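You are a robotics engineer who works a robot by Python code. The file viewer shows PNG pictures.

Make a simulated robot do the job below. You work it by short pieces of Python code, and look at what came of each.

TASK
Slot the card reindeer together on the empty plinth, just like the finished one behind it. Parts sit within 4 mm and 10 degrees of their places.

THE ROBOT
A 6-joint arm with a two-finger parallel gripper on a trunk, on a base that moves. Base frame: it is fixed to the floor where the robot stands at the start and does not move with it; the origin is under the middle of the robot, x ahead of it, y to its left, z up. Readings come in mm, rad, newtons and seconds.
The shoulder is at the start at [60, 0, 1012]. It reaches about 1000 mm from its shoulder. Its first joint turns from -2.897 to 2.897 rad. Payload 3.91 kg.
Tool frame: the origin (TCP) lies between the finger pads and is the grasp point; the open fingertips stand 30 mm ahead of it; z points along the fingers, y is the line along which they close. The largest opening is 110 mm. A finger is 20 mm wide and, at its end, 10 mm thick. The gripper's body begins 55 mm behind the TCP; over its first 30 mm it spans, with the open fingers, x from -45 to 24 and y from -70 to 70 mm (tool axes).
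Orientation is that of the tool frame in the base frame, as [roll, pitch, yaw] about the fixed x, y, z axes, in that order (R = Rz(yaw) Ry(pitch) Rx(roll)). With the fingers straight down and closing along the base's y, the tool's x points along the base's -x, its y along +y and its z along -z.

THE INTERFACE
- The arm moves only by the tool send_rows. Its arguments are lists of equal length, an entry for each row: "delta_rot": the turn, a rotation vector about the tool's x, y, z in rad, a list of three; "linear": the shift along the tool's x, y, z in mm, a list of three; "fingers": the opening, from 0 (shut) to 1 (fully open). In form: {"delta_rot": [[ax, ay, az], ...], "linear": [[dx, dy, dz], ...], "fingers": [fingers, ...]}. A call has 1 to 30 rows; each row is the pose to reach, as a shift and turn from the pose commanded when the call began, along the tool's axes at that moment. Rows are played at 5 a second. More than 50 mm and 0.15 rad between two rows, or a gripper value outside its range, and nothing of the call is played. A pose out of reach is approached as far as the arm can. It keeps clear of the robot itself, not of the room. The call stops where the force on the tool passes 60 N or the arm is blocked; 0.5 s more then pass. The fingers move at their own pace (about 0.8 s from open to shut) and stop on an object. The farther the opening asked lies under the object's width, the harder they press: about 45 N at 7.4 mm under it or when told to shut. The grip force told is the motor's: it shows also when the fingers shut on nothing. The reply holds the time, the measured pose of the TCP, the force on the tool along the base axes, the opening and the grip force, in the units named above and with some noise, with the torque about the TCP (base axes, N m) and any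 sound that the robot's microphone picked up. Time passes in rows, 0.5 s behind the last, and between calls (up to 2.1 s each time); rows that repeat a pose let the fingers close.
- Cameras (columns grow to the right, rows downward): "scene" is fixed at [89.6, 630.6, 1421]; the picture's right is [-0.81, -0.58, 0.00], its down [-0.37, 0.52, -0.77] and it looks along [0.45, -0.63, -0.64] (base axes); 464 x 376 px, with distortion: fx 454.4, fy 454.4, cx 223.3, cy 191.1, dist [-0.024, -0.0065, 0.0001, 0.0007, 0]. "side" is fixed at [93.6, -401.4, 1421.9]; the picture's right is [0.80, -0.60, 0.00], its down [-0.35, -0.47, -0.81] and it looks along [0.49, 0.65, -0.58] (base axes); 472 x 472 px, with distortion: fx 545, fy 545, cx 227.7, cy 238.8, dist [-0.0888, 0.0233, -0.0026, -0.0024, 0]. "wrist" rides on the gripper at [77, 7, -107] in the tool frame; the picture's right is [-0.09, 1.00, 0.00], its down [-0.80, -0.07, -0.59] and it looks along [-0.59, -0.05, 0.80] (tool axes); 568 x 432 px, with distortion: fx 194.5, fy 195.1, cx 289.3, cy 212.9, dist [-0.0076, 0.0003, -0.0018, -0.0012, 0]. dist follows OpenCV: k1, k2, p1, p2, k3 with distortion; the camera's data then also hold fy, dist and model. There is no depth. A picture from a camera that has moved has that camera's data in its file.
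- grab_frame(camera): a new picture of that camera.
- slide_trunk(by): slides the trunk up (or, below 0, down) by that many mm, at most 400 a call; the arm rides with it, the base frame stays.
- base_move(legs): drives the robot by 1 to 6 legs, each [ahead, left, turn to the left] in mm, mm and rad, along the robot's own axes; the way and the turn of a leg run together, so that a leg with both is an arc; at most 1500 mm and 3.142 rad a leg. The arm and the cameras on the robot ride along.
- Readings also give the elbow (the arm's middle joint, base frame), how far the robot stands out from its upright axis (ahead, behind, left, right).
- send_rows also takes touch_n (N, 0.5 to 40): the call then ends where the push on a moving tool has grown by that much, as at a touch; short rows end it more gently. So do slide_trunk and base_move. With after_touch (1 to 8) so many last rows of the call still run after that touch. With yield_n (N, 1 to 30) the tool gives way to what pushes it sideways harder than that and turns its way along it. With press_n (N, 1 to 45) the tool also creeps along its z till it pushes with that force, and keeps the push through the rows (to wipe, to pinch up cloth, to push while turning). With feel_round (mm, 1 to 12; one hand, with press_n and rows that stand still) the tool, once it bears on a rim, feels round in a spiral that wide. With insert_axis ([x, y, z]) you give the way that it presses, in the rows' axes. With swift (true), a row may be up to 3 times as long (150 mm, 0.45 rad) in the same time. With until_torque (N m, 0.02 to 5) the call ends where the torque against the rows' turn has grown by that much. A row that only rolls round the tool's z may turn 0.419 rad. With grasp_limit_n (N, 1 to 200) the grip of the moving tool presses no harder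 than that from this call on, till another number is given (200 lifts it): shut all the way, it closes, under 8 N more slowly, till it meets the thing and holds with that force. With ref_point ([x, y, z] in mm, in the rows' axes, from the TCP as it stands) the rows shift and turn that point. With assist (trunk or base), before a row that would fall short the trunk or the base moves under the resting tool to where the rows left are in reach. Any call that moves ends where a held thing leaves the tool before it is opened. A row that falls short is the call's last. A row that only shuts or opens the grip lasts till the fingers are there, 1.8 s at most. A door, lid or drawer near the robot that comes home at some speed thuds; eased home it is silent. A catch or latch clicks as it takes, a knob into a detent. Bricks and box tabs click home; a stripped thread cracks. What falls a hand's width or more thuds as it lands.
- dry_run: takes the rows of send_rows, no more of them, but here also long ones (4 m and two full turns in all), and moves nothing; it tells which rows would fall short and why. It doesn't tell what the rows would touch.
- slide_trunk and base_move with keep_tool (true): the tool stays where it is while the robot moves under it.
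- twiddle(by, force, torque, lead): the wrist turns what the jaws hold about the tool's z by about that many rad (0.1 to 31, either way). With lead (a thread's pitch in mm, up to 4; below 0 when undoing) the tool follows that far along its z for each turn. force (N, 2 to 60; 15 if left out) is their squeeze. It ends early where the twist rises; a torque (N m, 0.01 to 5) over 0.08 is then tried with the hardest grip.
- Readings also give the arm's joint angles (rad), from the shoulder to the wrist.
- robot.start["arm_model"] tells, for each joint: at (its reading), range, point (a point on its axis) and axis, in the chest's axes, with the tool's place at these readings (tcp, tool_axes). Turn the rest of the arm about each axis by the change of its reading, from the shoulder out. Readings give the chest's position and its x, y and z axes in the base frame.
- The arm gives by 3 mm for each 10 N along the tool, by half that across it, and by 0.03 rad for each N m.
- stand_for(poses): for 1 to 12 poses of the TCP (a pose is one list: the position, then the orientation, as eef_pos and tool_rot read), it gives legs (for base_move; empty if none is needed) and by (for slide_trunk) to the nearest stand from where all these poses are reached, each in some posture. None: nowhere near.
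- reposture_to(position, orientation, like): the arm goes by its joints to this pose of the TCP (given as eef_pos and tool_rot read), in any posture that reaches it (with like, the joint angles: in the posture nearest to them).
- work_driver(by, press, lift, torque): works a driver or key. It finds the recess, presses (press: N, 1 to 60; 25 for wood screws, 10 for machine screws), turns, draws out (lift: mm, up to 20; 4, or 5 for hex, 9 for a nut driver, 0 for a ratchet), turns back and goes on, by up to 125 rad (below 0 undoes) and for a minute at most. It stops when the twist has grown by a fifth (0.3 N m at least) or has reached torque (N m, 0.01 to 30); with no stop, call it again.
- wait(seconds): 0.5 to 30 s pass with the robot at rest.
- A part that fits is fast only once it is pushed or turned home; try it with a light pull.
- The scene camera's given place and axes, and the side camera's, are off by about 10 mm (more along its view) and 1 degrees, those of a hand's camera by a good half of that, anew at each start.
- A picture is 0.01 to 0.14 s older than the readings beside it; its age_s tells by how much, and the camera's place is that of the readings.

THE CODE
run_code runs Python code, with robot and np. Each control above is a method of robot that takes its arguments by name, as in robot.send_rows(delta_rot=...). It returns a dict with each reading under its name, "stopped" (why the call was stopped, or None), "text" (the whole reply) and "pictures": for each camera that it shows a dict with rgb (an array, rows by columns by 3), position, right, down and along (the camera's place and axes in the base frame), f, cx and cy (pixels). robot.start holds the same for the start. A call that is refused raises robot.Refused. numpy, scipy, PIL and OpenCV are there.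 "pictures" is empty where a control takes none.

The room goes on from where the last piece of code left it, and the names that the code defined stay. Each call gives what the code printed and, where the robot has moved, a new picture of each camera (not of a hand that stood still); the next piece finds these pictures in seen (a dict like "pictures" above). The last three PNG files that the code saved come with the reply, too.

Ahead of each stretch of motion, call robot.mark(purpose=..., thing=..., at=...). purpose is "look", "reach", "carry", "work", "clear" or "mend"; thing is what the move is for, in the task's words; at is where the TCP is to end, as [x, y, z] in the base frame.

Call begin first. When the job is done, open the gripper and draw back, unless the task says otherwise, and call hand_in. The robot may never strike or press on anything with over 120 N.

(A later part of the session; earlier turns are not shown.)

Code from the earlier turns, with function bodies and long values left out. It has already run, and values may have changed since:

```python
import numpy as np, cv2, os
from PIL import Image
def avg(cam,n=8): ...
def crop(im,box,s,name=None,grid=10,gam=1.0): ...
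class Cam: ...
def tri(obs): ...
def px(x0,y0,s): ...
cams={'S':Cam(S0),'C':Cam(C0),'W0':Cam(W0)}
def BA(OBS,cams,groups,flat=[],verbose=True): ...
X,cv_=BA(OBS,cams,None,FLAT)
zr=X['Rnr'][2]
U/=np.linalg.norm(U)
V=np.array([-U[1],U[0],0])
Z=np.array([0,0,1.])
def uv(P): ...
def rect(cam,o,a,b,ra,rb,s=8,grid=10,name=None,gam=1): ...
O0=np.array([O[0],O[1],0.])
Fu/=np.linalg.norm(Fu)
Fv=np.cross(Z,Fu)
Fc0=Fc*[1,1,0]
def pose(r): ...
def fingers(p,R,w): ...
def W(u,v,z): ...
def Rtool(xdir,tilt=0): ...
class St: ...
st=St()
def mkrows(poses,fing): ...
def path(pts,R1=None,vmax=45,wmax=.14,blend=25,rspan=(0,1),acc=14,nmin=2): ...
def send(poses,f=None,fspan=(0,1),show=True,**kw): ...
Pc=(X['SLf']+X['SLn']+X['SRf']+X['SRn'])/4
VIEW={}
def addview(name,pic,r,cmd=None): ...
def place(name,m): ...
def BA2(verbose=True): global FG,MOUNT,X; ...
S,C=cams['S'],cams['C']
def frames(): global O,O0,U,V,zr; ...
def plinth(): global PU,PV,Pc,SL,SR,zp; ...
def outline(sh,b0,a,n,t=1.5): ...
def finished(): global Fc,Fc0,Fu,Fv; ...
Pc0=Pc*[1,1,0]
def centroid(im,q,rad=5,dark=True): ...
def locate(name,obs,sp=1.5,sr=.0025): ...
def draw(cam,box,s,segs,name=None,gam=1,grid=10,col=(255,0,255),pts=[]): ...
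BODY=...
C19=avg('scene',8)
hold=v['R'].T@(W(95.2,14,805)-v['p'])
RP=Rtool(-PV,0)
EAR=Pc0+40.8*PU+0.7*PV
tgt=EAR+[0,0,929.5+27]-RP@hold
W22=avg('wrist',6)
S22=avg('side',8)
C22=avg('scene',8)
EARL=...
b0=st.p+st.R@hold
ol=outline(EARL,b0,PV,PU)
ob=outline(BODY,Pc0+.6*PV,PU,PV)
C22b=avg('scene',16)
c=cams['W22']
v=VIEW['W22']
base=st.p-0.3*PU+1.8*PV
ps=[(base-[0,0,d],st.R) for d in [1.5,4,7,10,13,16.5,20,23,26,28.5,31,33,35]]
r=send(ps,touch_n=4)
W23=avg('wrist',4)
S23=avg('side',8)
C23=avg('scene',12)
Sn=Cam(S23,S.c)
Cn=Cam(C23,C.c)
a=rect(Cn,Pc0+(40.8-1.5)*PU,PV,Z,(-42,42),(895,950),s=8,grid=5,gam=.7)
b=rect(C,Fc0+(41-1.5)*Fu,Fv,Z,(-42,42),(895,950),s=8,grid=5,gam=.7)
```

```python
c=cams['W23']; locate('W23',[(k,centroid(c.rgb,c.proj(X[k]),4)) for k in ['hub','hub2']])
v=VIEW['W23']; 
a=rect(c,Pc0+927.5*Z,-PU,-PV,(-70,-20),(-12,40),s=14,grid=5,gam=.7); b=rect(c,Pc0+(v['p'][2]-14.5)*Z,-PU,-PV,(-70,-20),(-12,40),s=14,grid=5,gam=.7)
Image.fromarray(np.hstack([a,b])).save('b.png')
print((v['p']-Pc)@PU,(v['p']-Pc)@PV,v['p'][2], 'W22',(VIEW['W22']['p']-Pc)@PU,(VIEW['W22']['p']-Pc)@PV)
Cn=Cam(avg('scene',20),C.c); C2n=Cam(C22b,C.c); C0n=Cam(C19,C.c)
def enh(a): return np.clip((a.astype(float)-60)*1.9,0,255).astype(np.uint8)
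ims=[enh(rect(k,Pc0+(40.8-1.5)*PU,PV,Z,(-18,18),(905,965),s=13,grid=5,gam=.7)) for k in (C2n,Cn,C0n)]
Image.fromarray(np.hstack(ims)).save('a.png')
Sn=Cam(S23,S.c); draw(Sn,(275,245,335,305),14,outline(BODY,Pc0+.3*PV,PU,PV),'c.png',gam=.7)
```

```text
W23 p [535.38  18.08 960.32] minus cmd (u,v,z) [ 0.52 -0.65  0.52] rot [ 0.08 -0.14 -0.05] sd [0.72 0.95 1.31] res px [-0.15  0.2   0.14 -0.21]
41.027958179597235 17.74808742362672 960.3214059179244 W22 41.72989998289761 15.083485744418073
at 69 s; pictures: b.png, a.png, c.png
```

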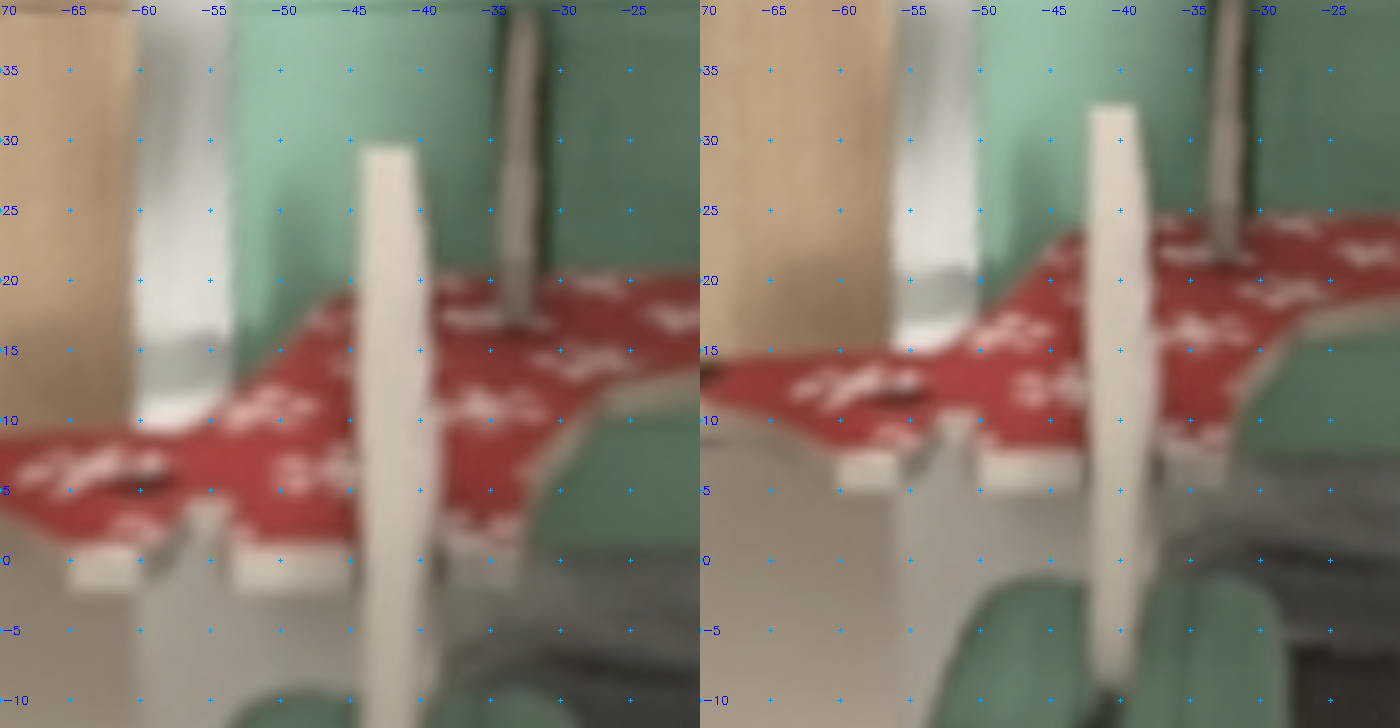

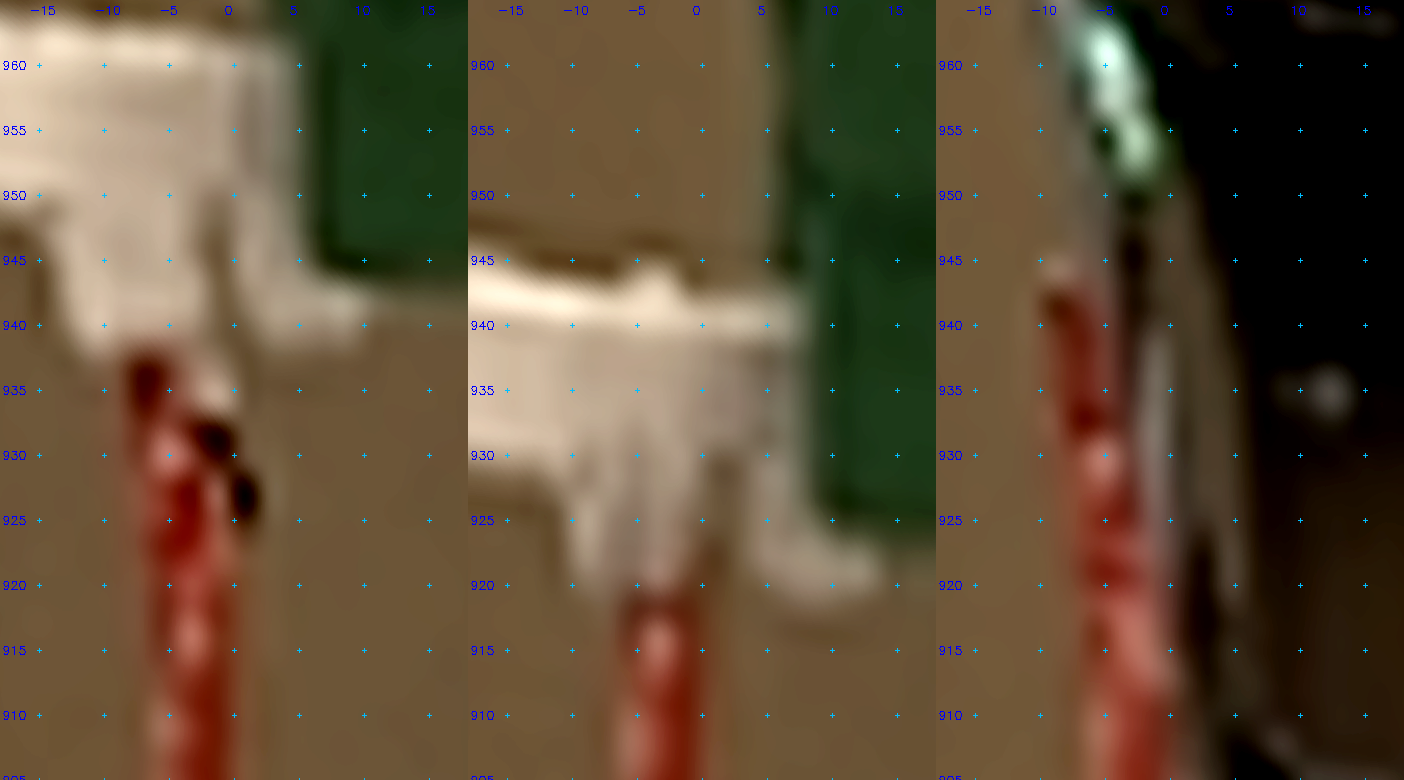

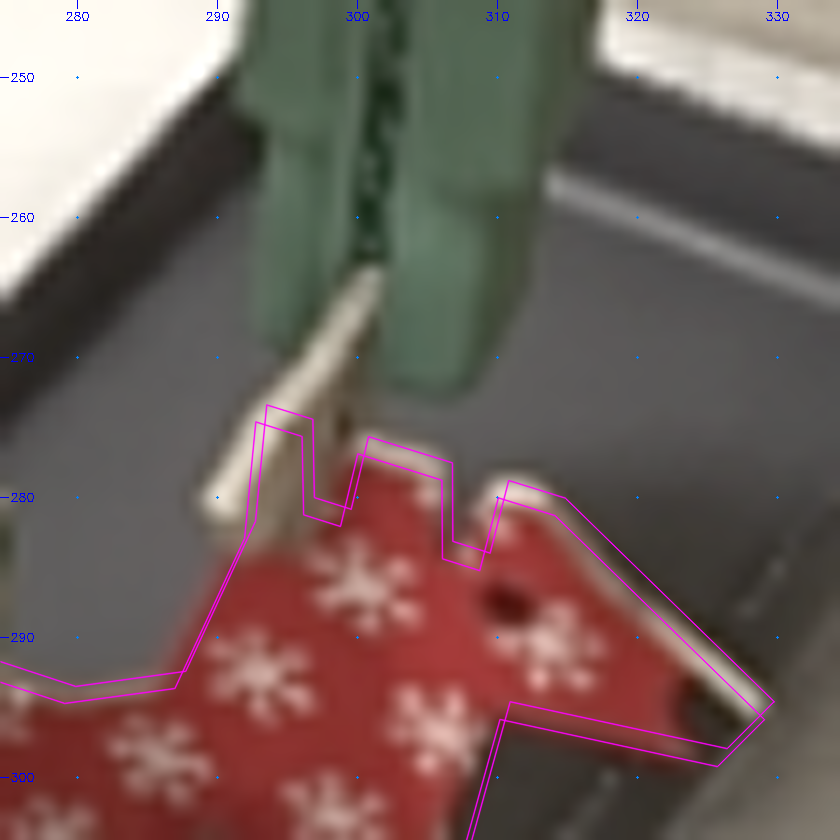

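```python
base=st.p-1.15*PV+0.2*PU
robot.mark(purpose='mend',thing='ears piece into the rear slot of the head',at=(base-[0,0,11]).tolist())
ps=[(base-[0,0,d],st.R) for d in [-1.2,-0.8,1,3,5.5,8,10.5,13,15,17]]
r=send(ps,touch_n=4)
st.p=np.array([base[0],base[1],r['eef_pos'][2]]); print(st.p)
W24=avg('wrist',4); S24=avg('side',8); C24=avg('scene',12); Sn=Cam(S24,S.c); Cn=Cam(C24,C.c)
addview('W24',W24,r)
a=rect(Cn,Pc0+(40.8-1.5)*PU,PV,Z,(-42,42),(895,950),s=8,grid=5,gam=.7); b=rect(C,Fc0+(41-1.5)*Fu,Fv,Z,(-42,42),(895,950),s=8,grid=5,gam=.7)
Image.fromarray(np.hstack([a,b])).save('a.png')
draw(cams['W24'],(200,95,370,235),7,[],'c.png',gam=.7)
```

```text
10 rows; stopped: stopped in row 10: the force on the tool changed by as much as was asked; the commanded pose now lies on the row's line, as far along as the tool got | cmd [533.7  17.7 948.6] meas-cmd [0. 0. 0.] rot err deg [ 0.05 -0.17 -0.19] F [0.0, 0.1, 0.0] T [0.01, 0.03, -0.02] w 1.9 g 44.8
    joint angles: [-0.175, 0.592, 0.0, 1.573, 0.002, 0.974, -0.281] | joints allow a turn about the tool's z of: [3.142, -2.618] | trunk travel left (down, up): [-427.0, 113.0] | stopped in row 10: the force on the tool changed by as much as was asked; the commanded pose now lies on the row's line, as far along as the tool got
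[534.79  18.15 948.6 ]
W24 pos [534.28  17.67 948.03] dev [array([-0.58,  0.03,  0.57]), array([ 0.58, -0.03, -0.57])] rot [array([-0.03, -0.  , -0.08]), array([0.03, 0.  , 0.08])]
at 72 s; pictures: scene, wrist, side, a.png, c.png
```

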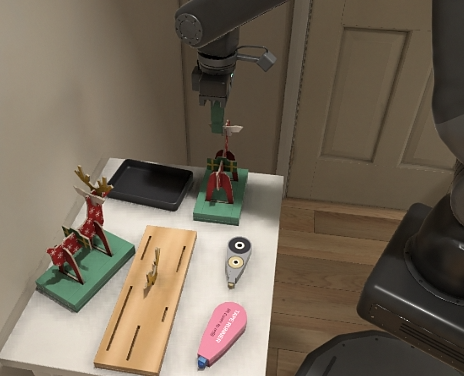

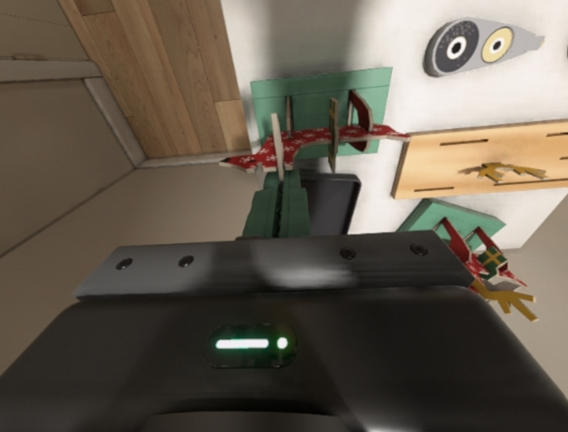

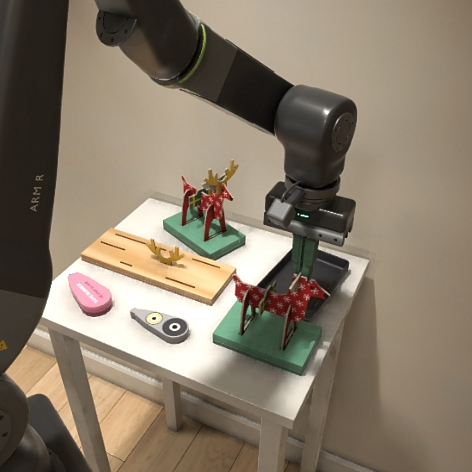

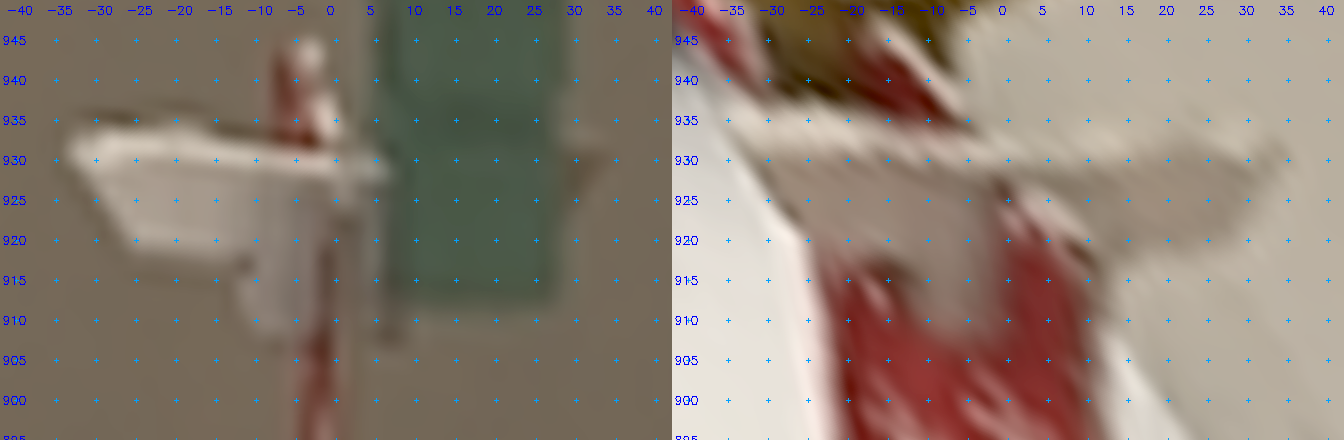

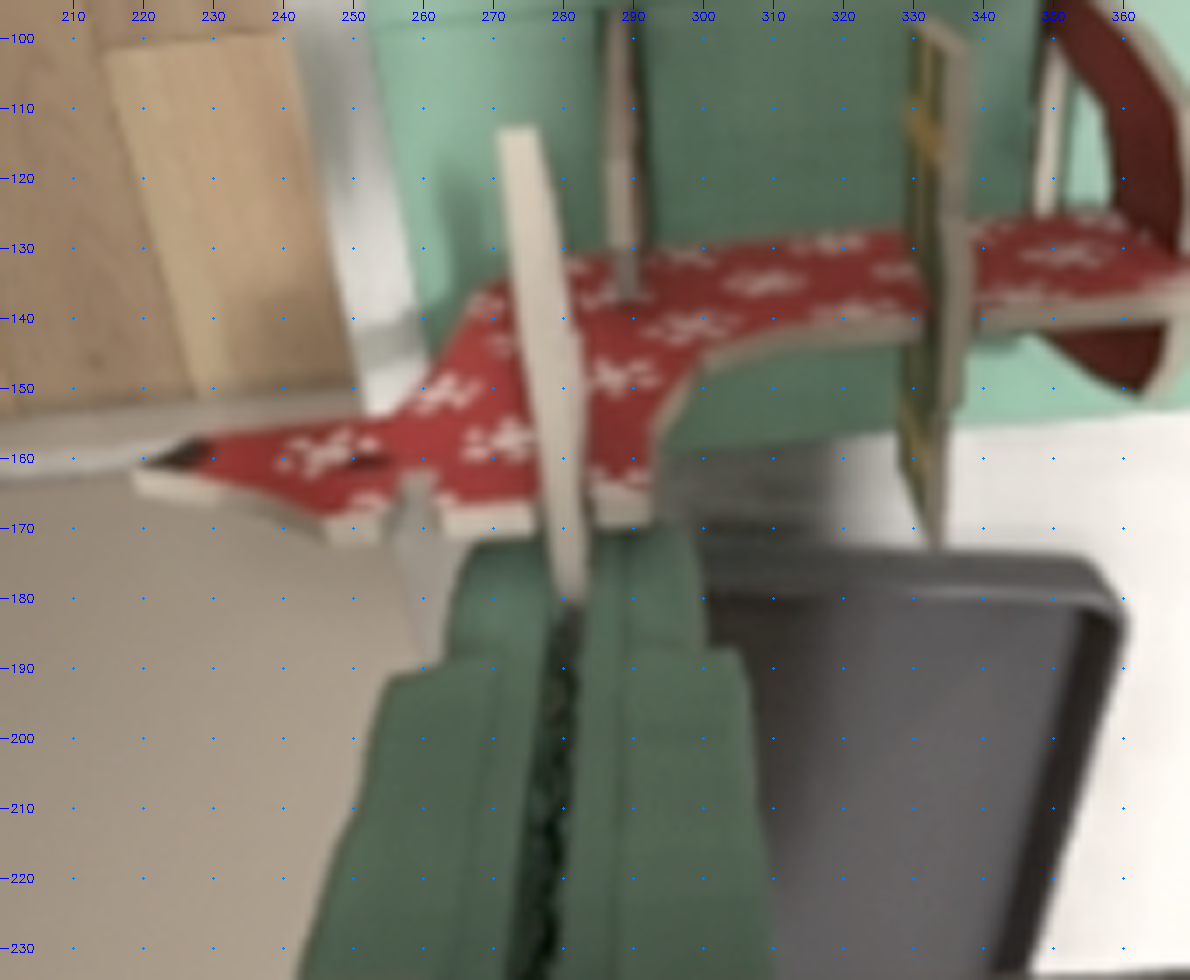

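```python
RT=Rtool(U,0); gT=W(135.5,47.8,844.5); preT=gT+[0,0,35]
print(robot.dry_run(**mkrows([(W(135.5,47.8,950),RT),(gT,RT)],[.2]*2))['text'])
robot.mark(purpose='clear',thing='ears piece',at=st.p.tolist())
r=send([(st.p,st.R)]*2,f=[.13,.13])
robot.mark(purpose='reach',thing='antlers piece',at=gT.tolist())
r=send(path([st.p+[0,0,45],W(135.5,47.8,950),preT],RT,blend=[22,45],rspan=(.12,.82),vmax=40,acc=10),f=.17)
W25=avg('wrist',8); S25=avg('side',8); C25=avg('scene',6)
addview('W25',W25,r,(st.p,st.R))
c=cams['W25']; Sn=Cam(S25,S.c); Cn=Cam(C25,C.c)
draw(c,(170,0,440,245),4,[],'c.png',pts=[W(139.5,82.3,zr),W(69.6,48,zr),W(196.2,82,zr),W(254.4,82,zr),W(179.8,14,zr),W(240,14,zr)]+[X['hub'],X['hub2']],gam=.7)
a=rect(c,O0+841.5*Z,U,V,(115,205),(33,63),s=13,grid=5,gam=.7); b=rect(c,O0+829*Z,U,V,(115,205),(33,63),s=13,grid=5,gam=.7)
Image.fromarray(np.vstack([a,b])).save('a.png')
draw(Sn,(225,255,335,360),9,outline(BODY,Pc0,PU,PV),'b.png',gam=.8)
```

```text
every row is in reach
2 rows; stopped: None | cmd [534.79  18.15 948.6 ] meas-cmd [-1.29 -0.35 -0.4 ] rot err deg [-0.01 -0.07 -0.19] F [0.2, -0.5, -0.2] T [0.0, -0.02, -0.01] w 13.9 g 0.1
    mean force: [-0.05, 0.3, 0.16] | joint angles: [-0.175, 0.593, 0.0, 1.573, 0.002, 0.974, -0.281] | joints allow a turn about the tool's z of: [3.142, -2.618] | trunk travel left (down, up): [-427.0, 113.0]
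18 rows; stopped: None | cmd [453.62 315.52 879.5 ] meas-cmd [-0.82 -1.82 -0.7 ] rot err deg [ 0.07 -0.    0.1 ] F [1.1, 0.0, -0.7] T [-0.02, 0.02, -0.01] w 17.7 g 0.0
    joint angles: [-0.805, 0.757, 0.0, 1.531, 0.002, 0.853, -1.232] | joints allow a turn about the tool's z of: [4.189, -1.745] | trunk travel left (down, up): [-427.0, 113.0]
W25 pos [453.34 314.35 878.73] dev [array([-0.54, -0.65,  0.07]), array([ 0.25, -0.51, -0.83]), array([0.29, 1.17, 0.77])] rot [array([ 0.02, -0.01,  0.05]), array([ 0.02,  0.02, -0.  ]), array([-0.04, -0.01, -0.05])]
at 77 s; pictures: scene, wrist, side, c.png, a.png, b.png
```

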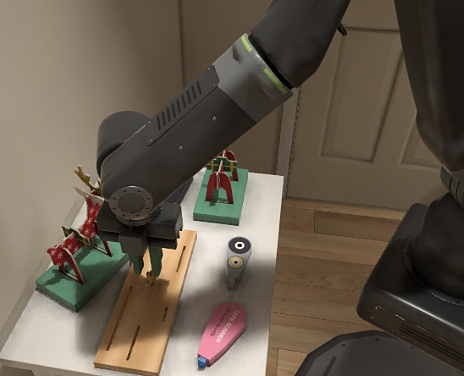

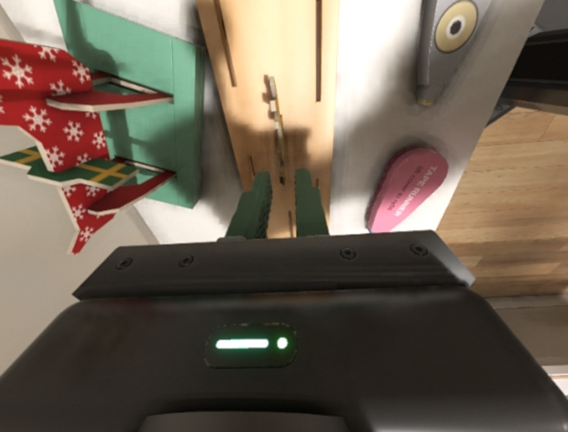

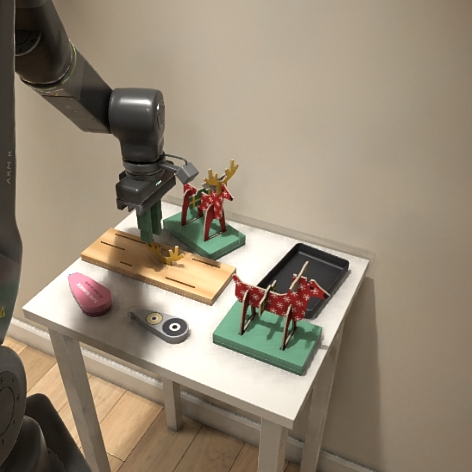

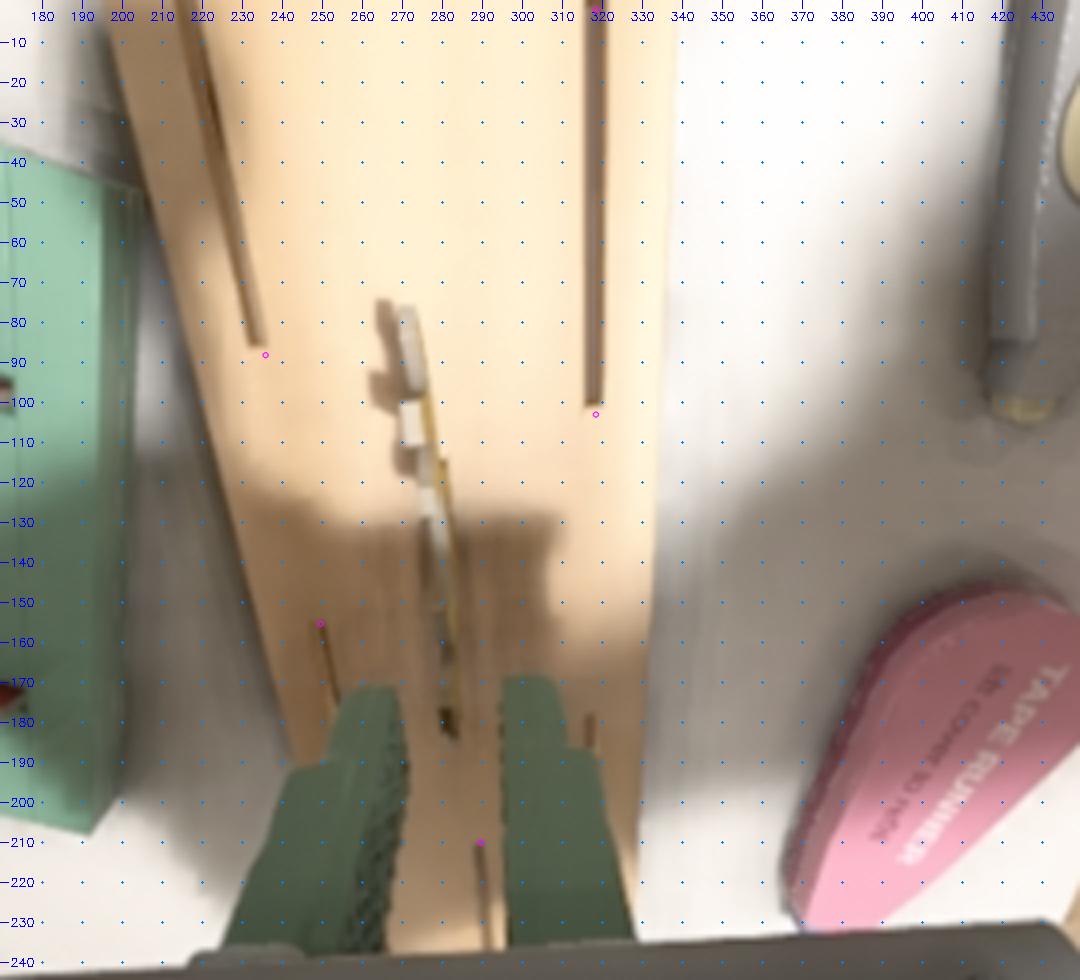

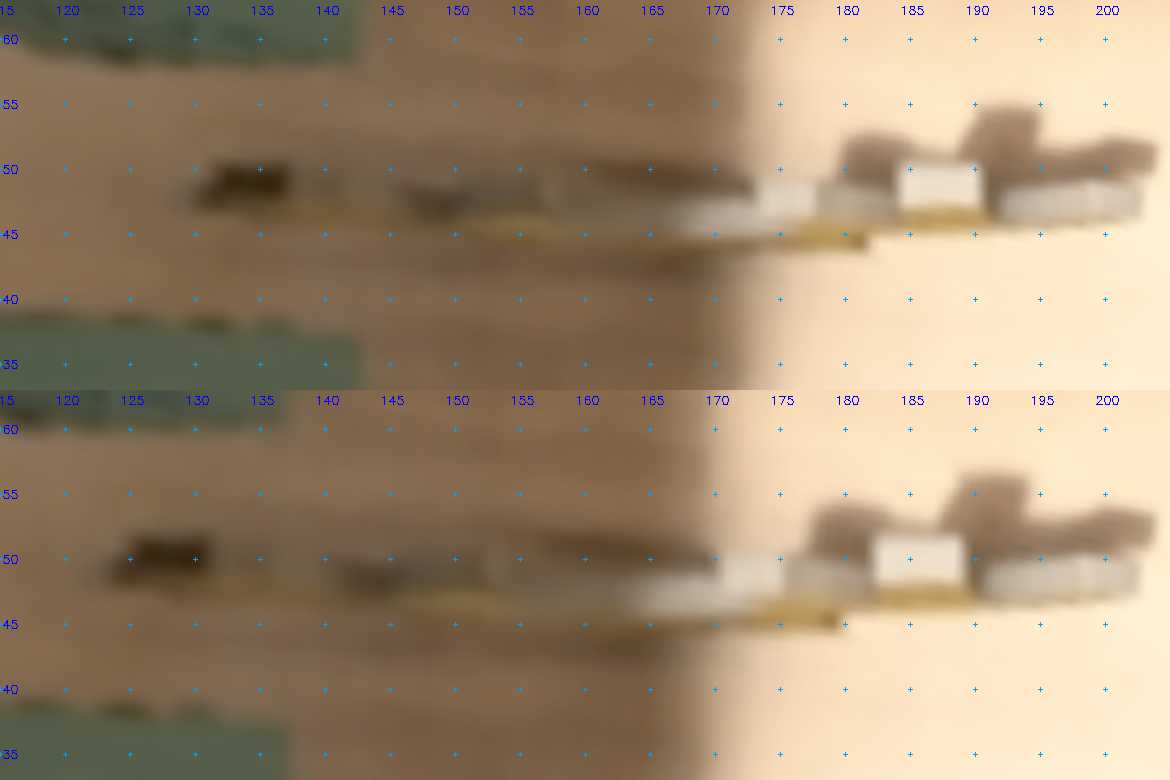

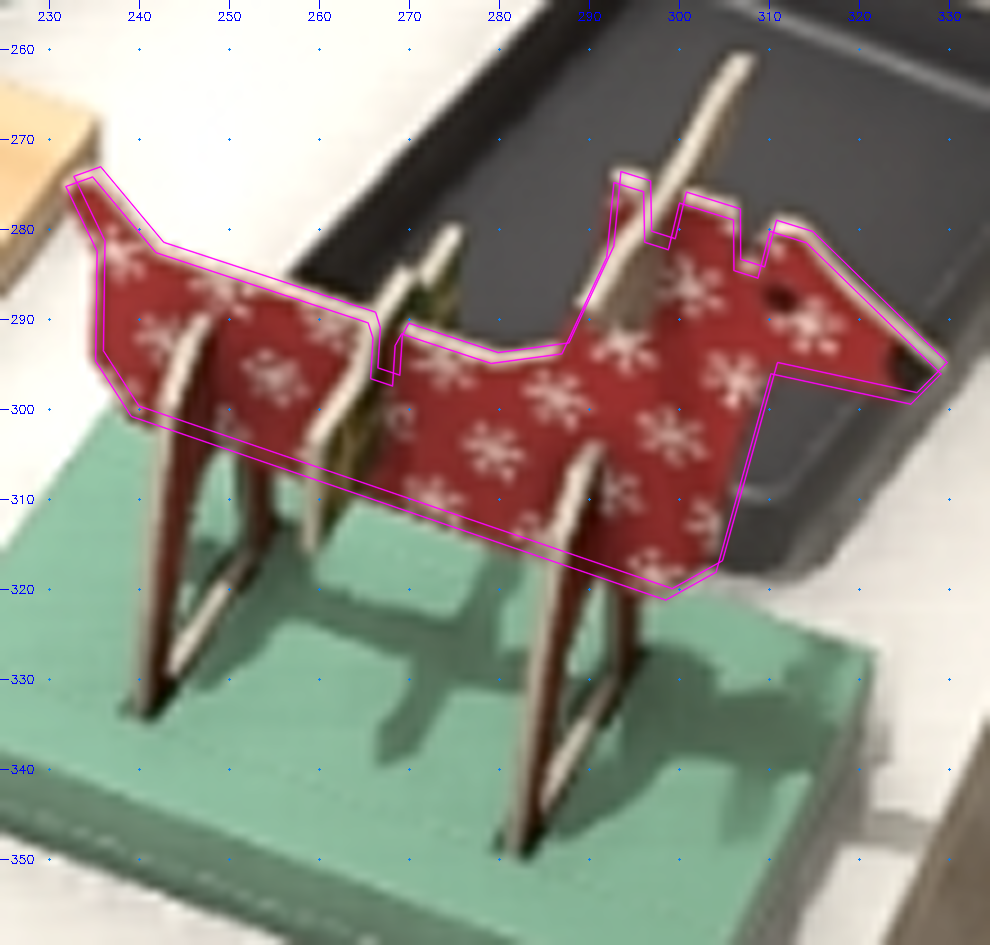

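```python
w14=px(170,0,4)
locate('W25',[(W(196.2,82,zr),w14(257,346)),(W(179.8,14,zr),w14(594,407)),(W(139.5,82.3,zr),w14(318,621)),(W(69.6,48,zr),w14(481,842)),('hub2',centroid(c.rgb,c.proj(X['hub2']),6))])
c=cams['W25']
a=rect(c,O0+841.5*Z,U,V,(115,205),(33,63),s=13,grid=5,gam=.7)
gT=W(135.3,48.0,845.0)
robot.mark(purpose='reach',thing='antlers piece',at=gT.tolist())
ps=path([gT],RT,vmax=12,acc=5)
r=send(ps+[ps[-1]]*2,f=list(np.linspace(.17,.11,len(ps)))+[0,0])
W26=avg('wrist',8); addview('W26',W26,r,(st.p,st.R))
b=rect(cams['W26'],O0+841.5*Z,U,V,(115,205),(33,63),s=13,grid=5,gam=.7)
Image.fromarray(np.vstack([a,b])).save('a.png')
draw(cams['W26'],(170,0,440,245),4,[],'c.png',pts=[W(139.5,82.3,zr),W(69.6,48,zr),W(196.2,82,zr),W(254.4,82,zr),W(179.8,14,zr),W(240,14,zr)],gam=.7)
```

```text
W25 p [452.46 315.42 877.43] minus cmd (u,v,z) [-0.43 -1.08 -2.07] rot [0.   0.05 0.06] sd [0.33 0.3  0.43] res px [ 0.81  0.45  0.07  0.27 -0.35 -0.2  -0.56 -0.18  0.03 -0.2 ]
8 rows; stopped: None | cmd [453.71 315.79 845.  ] meas-cmd [-0.51  1.01  0.4 ] rot err deg [ 0.07 -0.    0.1 ] F [-0.4, 0.7, -0.4] T [0.05, -0.01, -0.02] w 2.8 g 45.0
    mean force: [0.15, -0.06, -0.35] | joint angles: [-0.806, 0.824, 0.0, 1.538, 0.0, 0.78, -1.229] | joints allow a turn about the tool's z of: [4.189, -1.745] | trunk travel left (down, up): [-427.0, 113.0]
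W26 pos [453.85 316.41 844.8 ] dev [array([-0.65,  0.39,  0.6 ]), array([ 0.79,  0.23, -0.81]), array([-0.14, -0.62,  0.2 ])] rot [array([0.02, 0.01, 0.03]), array([ 0.03, -0.02,  0.03]), array([-0.05,  0.01, -0.07])]
at 79 s; pictures: scene, wrist, side, a.png, c.png
```

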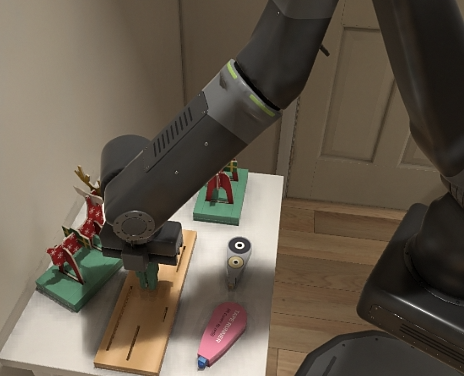

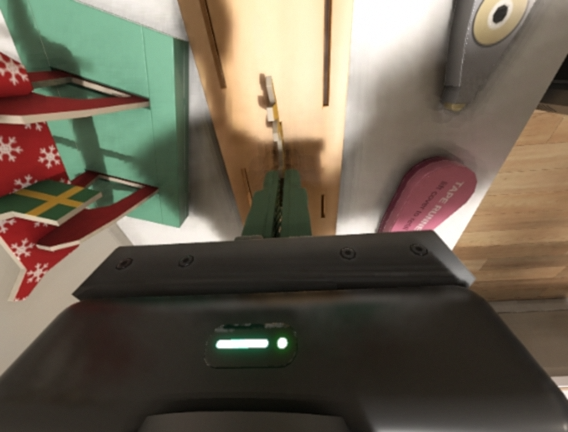

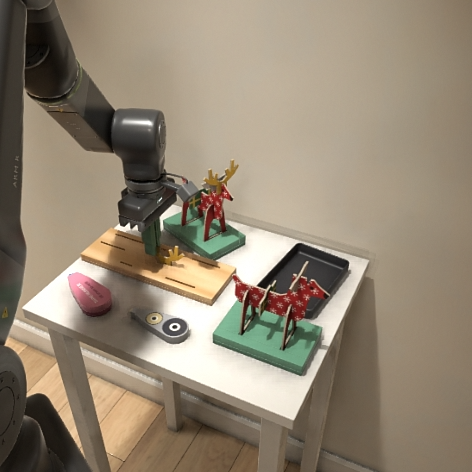

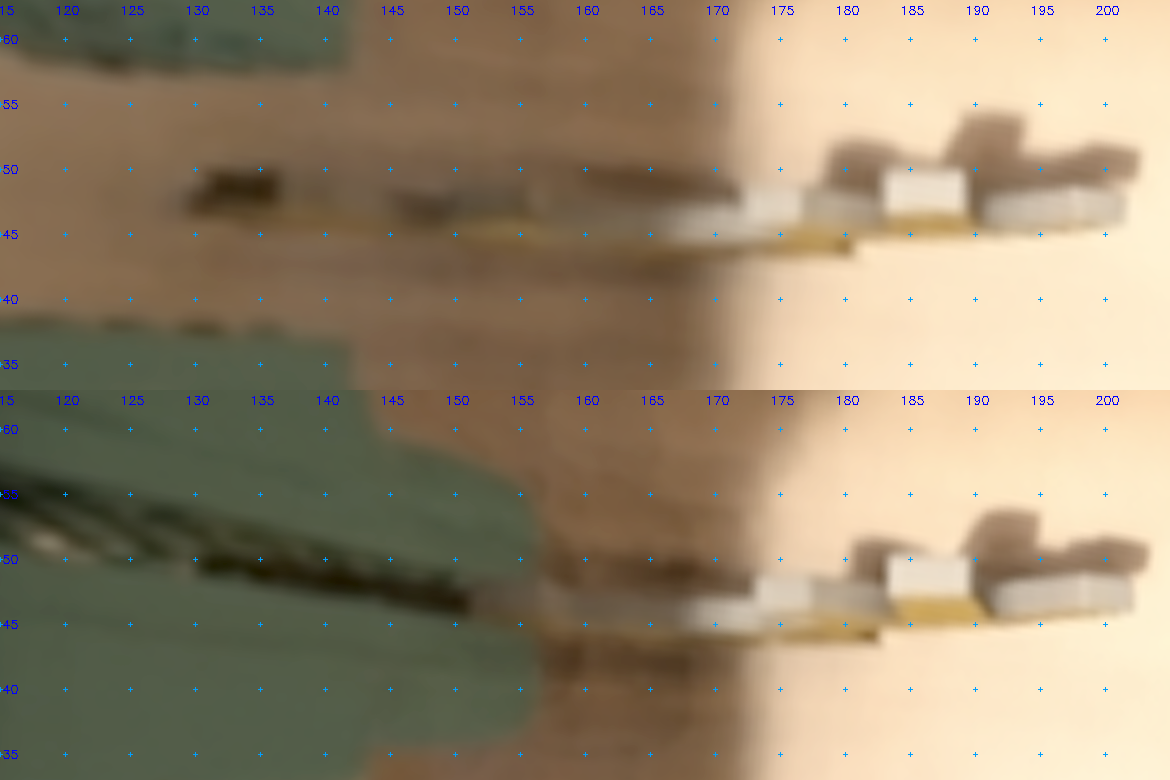

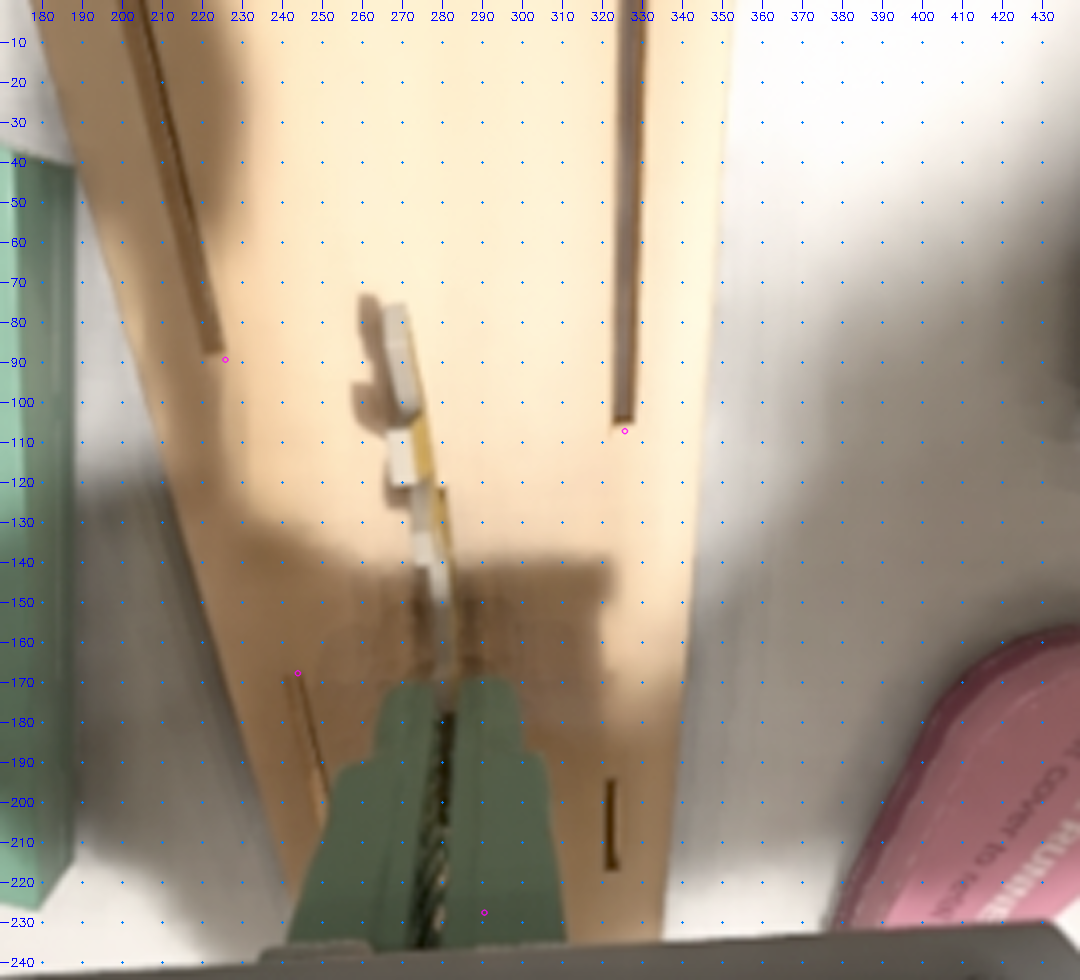

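```python
v=VIEW['W26']
hold=v['R'].T@(W(160.2,48,807)-v['p']); hold[1]=0; print(hold)   # top of the antlers' bridge
RP=Rtool(-PV,0); ANT=Pc0+55.8*PU+1.0*PV; tgt=ANT+[0,0,930.5+26]-RP@hold
robot.mark(purpose='carry',thing='antlers piece',at=(tgt-[0,0,26]).tolist())
ps=path([st.p+[0,0,145],tgt+[0,0,25],tgt],RP,blend=[75,22],rspan=(.18,.88),vmax=42,acc=10)
# ease into the end so that the arm has settled for the pictures
pe=ps[-1][0]; ps=ps[:-1]+[(pe+.35*(ps[-2][0]-pe),RP),(pe+.08*(ps[-2][0]-pe),RP),(pe,RP)]
r=send(ps)
W27=avg('wrist',6); S27=avg('side',8); C27=avg('scene',16)
addview('W27',W27,r,(st.p,st.R)); c=cams['W27']
locate('W27',[(k,centroid(c.rgb,c.proj(X[k]),4)) for k in ['hub','hub2']])
Sn=Cam(S27,S.c); Cn=Cam(C27,C.c); v=VIEW['W27']
print((v['p']-Pc)@PU,(v['p']-Pc)@PV,v['p'][2])
rect(Cn,Pc0+(56-1.5)*PU,PV,Z,(-48,48),(905,1000),s=11,grid=5,gam=.7,name='a.png')
a=rect(c,Pc0+927.5*Z,-PU,-PV,(-80,-30),(-12,48),s=14,grid=5,gam=.7); b=rect(c,Pc0+(v['p'][2]-3.3)*Z,-PU,-PV,(-80,-30),(-12,48),s=14,grid=5,gam=.7)
Image.fromarray(np.hstack([a,b])).save('b.png')
draw(Sn,(275,215,345,305),11,outline(BODY,Pc0+.3*PV,PU,PV),'c.png',gam=.7)
```

```text
[25.42  0.   37.78]
20 rows; stopped: None | cmd [549.68   8.65 994.28] meas-cmd [ 1.02 -1.35 -0.98] rot err deg [0.01 0.19 0.16] F [1.0, 0.0, -0.2] T [0.01, -0.02, -0.04] w 2.8 g 44.5
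    joint angles: [-0.148, 0.557, 0.0, 1.473, 0.002, 1.114, -0.311] | joints allow a turn about the tool's z of: [3.316, -2.618] | trunk travel left (down, up): [-427.0, 113.0]
W27 pos [550.55   7.38 993.62] dev [array([ 0.15, -0.08, -0.32]), array([ 0.72, -1.19, -0.34]), array([-0.87,  1.27,  0.66])] rot [array([-0.03,  0.11,  0.07]), array([ 0.07, -0.02,  0.01]), array([-0.04, -0.08, -0.08])]
W27 p [550.05   7.35 993.62] minus cmd (u,v,z) [ 1.33 -0.25 -0.66] rot [0.03 0.1  0.08] sd [0.74 0.92 1.26] res px [ 0.05 -0.06 -0.04  0.05]
57.13146527252659 26.18262024550034 993.6206563966268
at 83 s; pictures: scene, wrist, side, a.png, b.png, c.png
```

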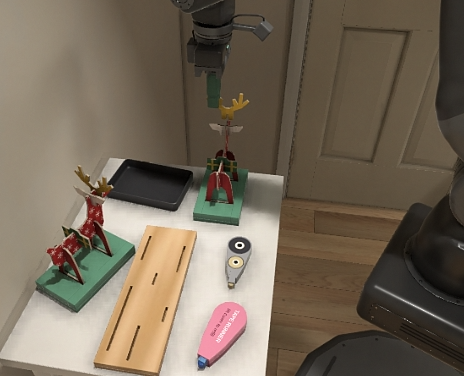

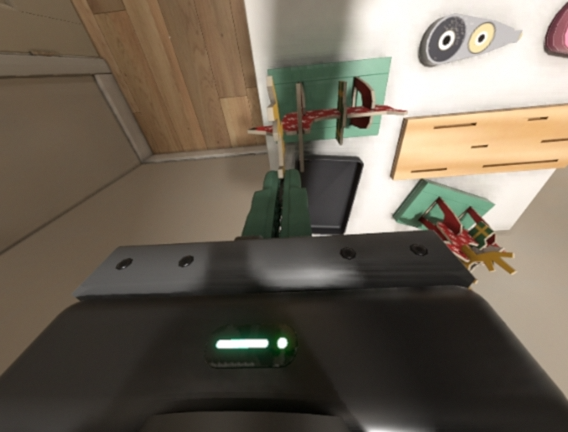

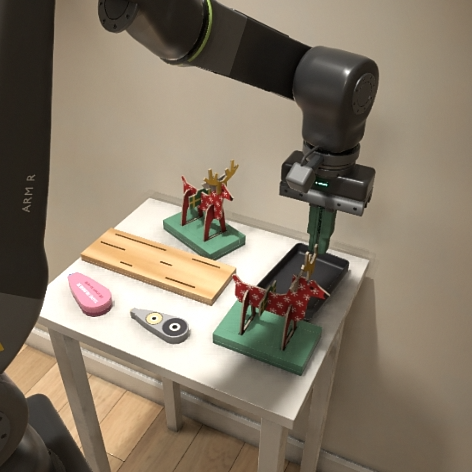

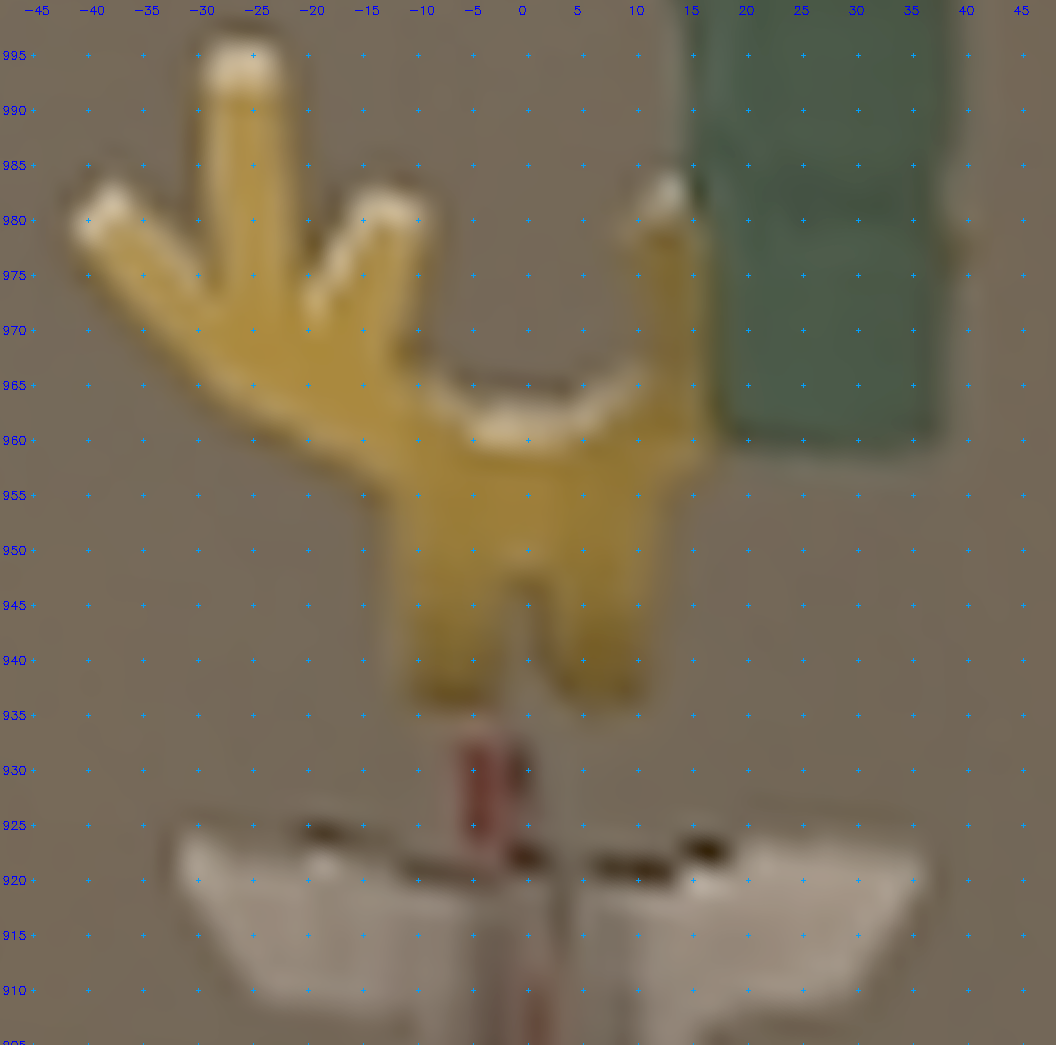

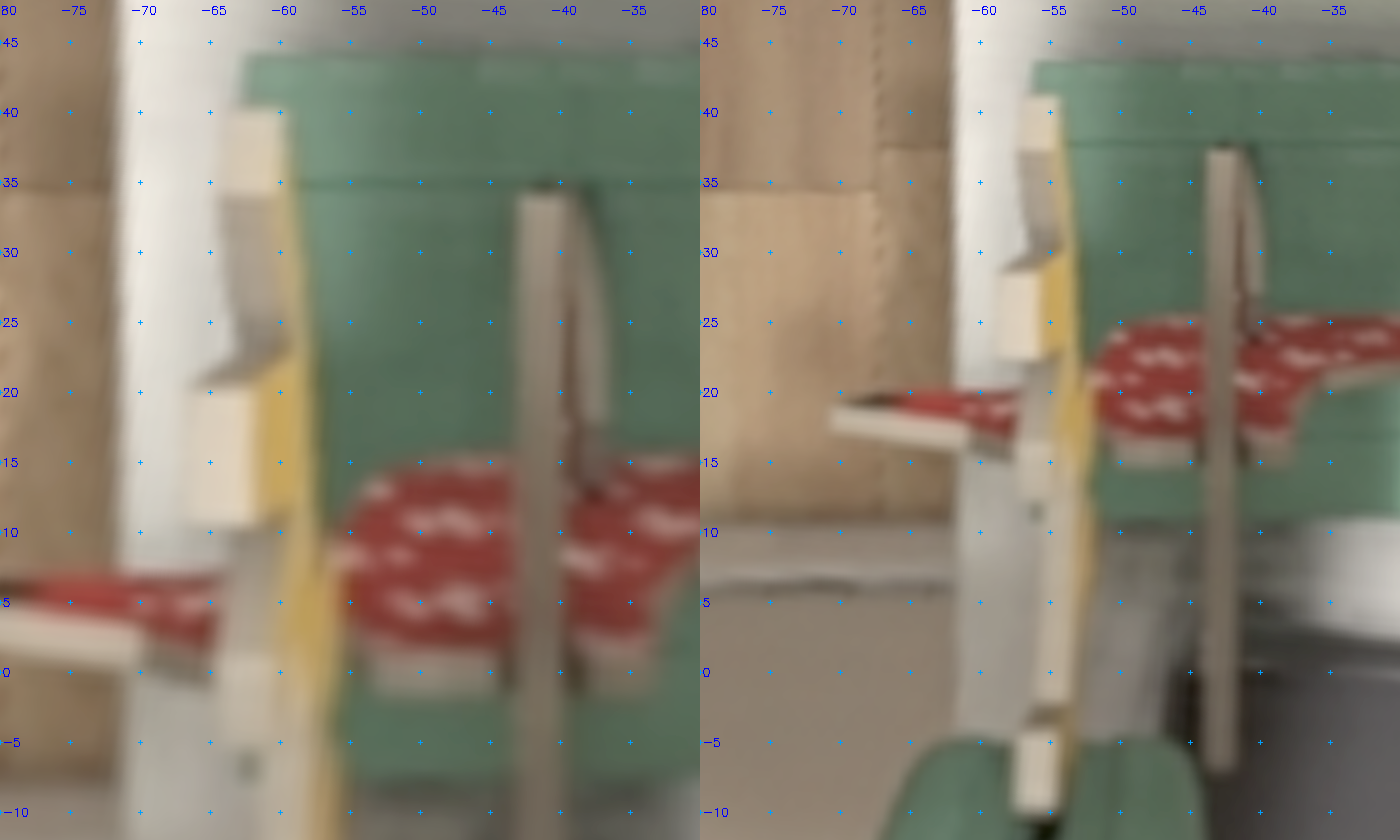

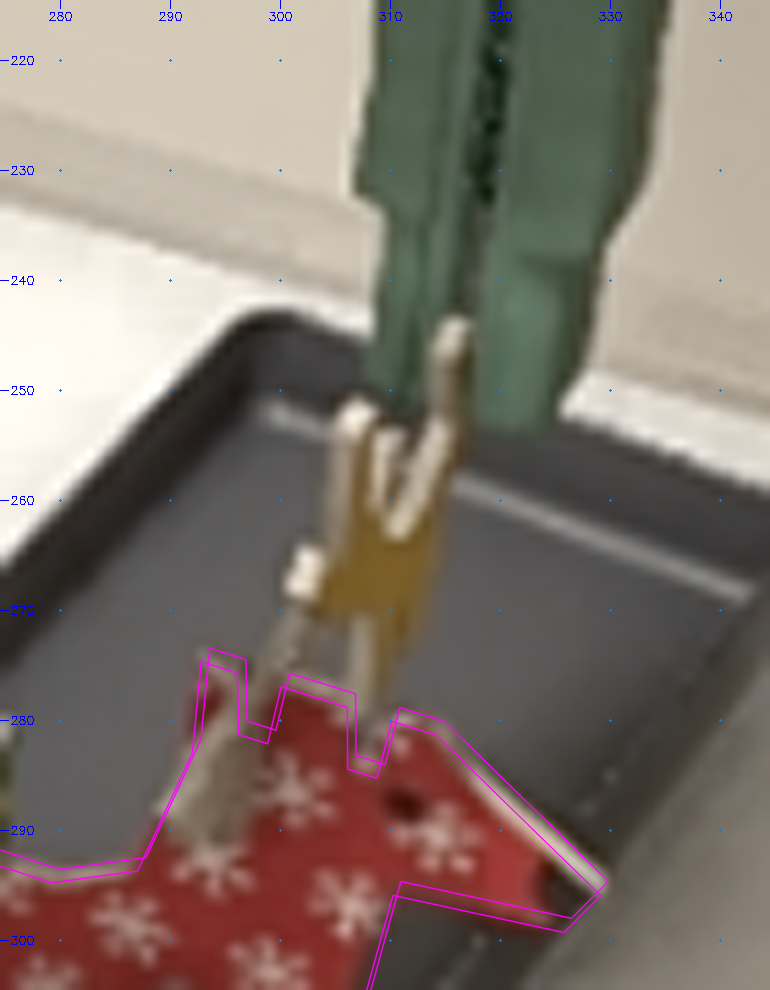

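```python
base=st.p-0.35*PU
robot.mark(purpose='carry',thing='antlers piece into the front slot of the head',at=(base-[0,0,27]).tolist())
ps=[(base-[0,0,d],st.R) for d in [2,5,8,11,14,17,20,23,26,28.5,31,33]]
r=send(ps,touch_n=4)
st.p=np.array([base[0],base[1],r['eef_pos'][2]]); print(st.p)
W28=avg('wrist',4); S28=avg('side',8); C28=avg('scene',12); Sn=Cam(S28,S.c); Cn=Cam(C28,C.c)
addview('W28',W28,r)
a=rect(Cn,Pc0+(56-1.5)*PU,PV,Z,(-46,46),(890,975),s=7,grid=5,gam=.7); b=rect(C,Fc0+(56-1.5)*Fu,Fv,Z,(-46,46),(890,975),s=7,grid=5,gam=.7)
Image.fromarray(np.hstack([a,b])).save('a.png')
draw(cams['W28'],(215,60,385,200),7,[],'c.png',gam=.7)
```

```text
12 rows; stopped: stopped in row 12: the force on the tool changed by as much as was asked; the commanded pose now lies on the row's line, as far along as the tool got | cmd [549.3   7.6 965. ] meas-cmd [0. 0. 0.] rot err deg [0.01 0.19 0.16] F [-0.3, 0.2, 1.8] T [-0.01, -0.01, 0.0] w 2.8 g 45.3
    joint angles: [-0.15, 0.593, 0.0, 1.508, 0.0, 1.04, -0.311] | joints allow a turn about the tool's z of: [3.316, -2.618] | trunk travel left (down, up): [-427.0, 113.0] | stopped in row 12: the force on the tool changed by as much as was asked; the commanded pose now lies on the row's line, as far along as the tool got
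[549.52   8.96 965.  ]
W28 pos [548.89   7.67 965.18] dev [array([ 0.41, -0.07, -0.18]), array([-0.41,  0.07,  0.18])] rot [array([-0.04,  0.1 , -0.01]), array([ 0.04, -0.1 ,  0.01])]
at 86 s; pictures: scene, wrist, side, a.png, c.png
```

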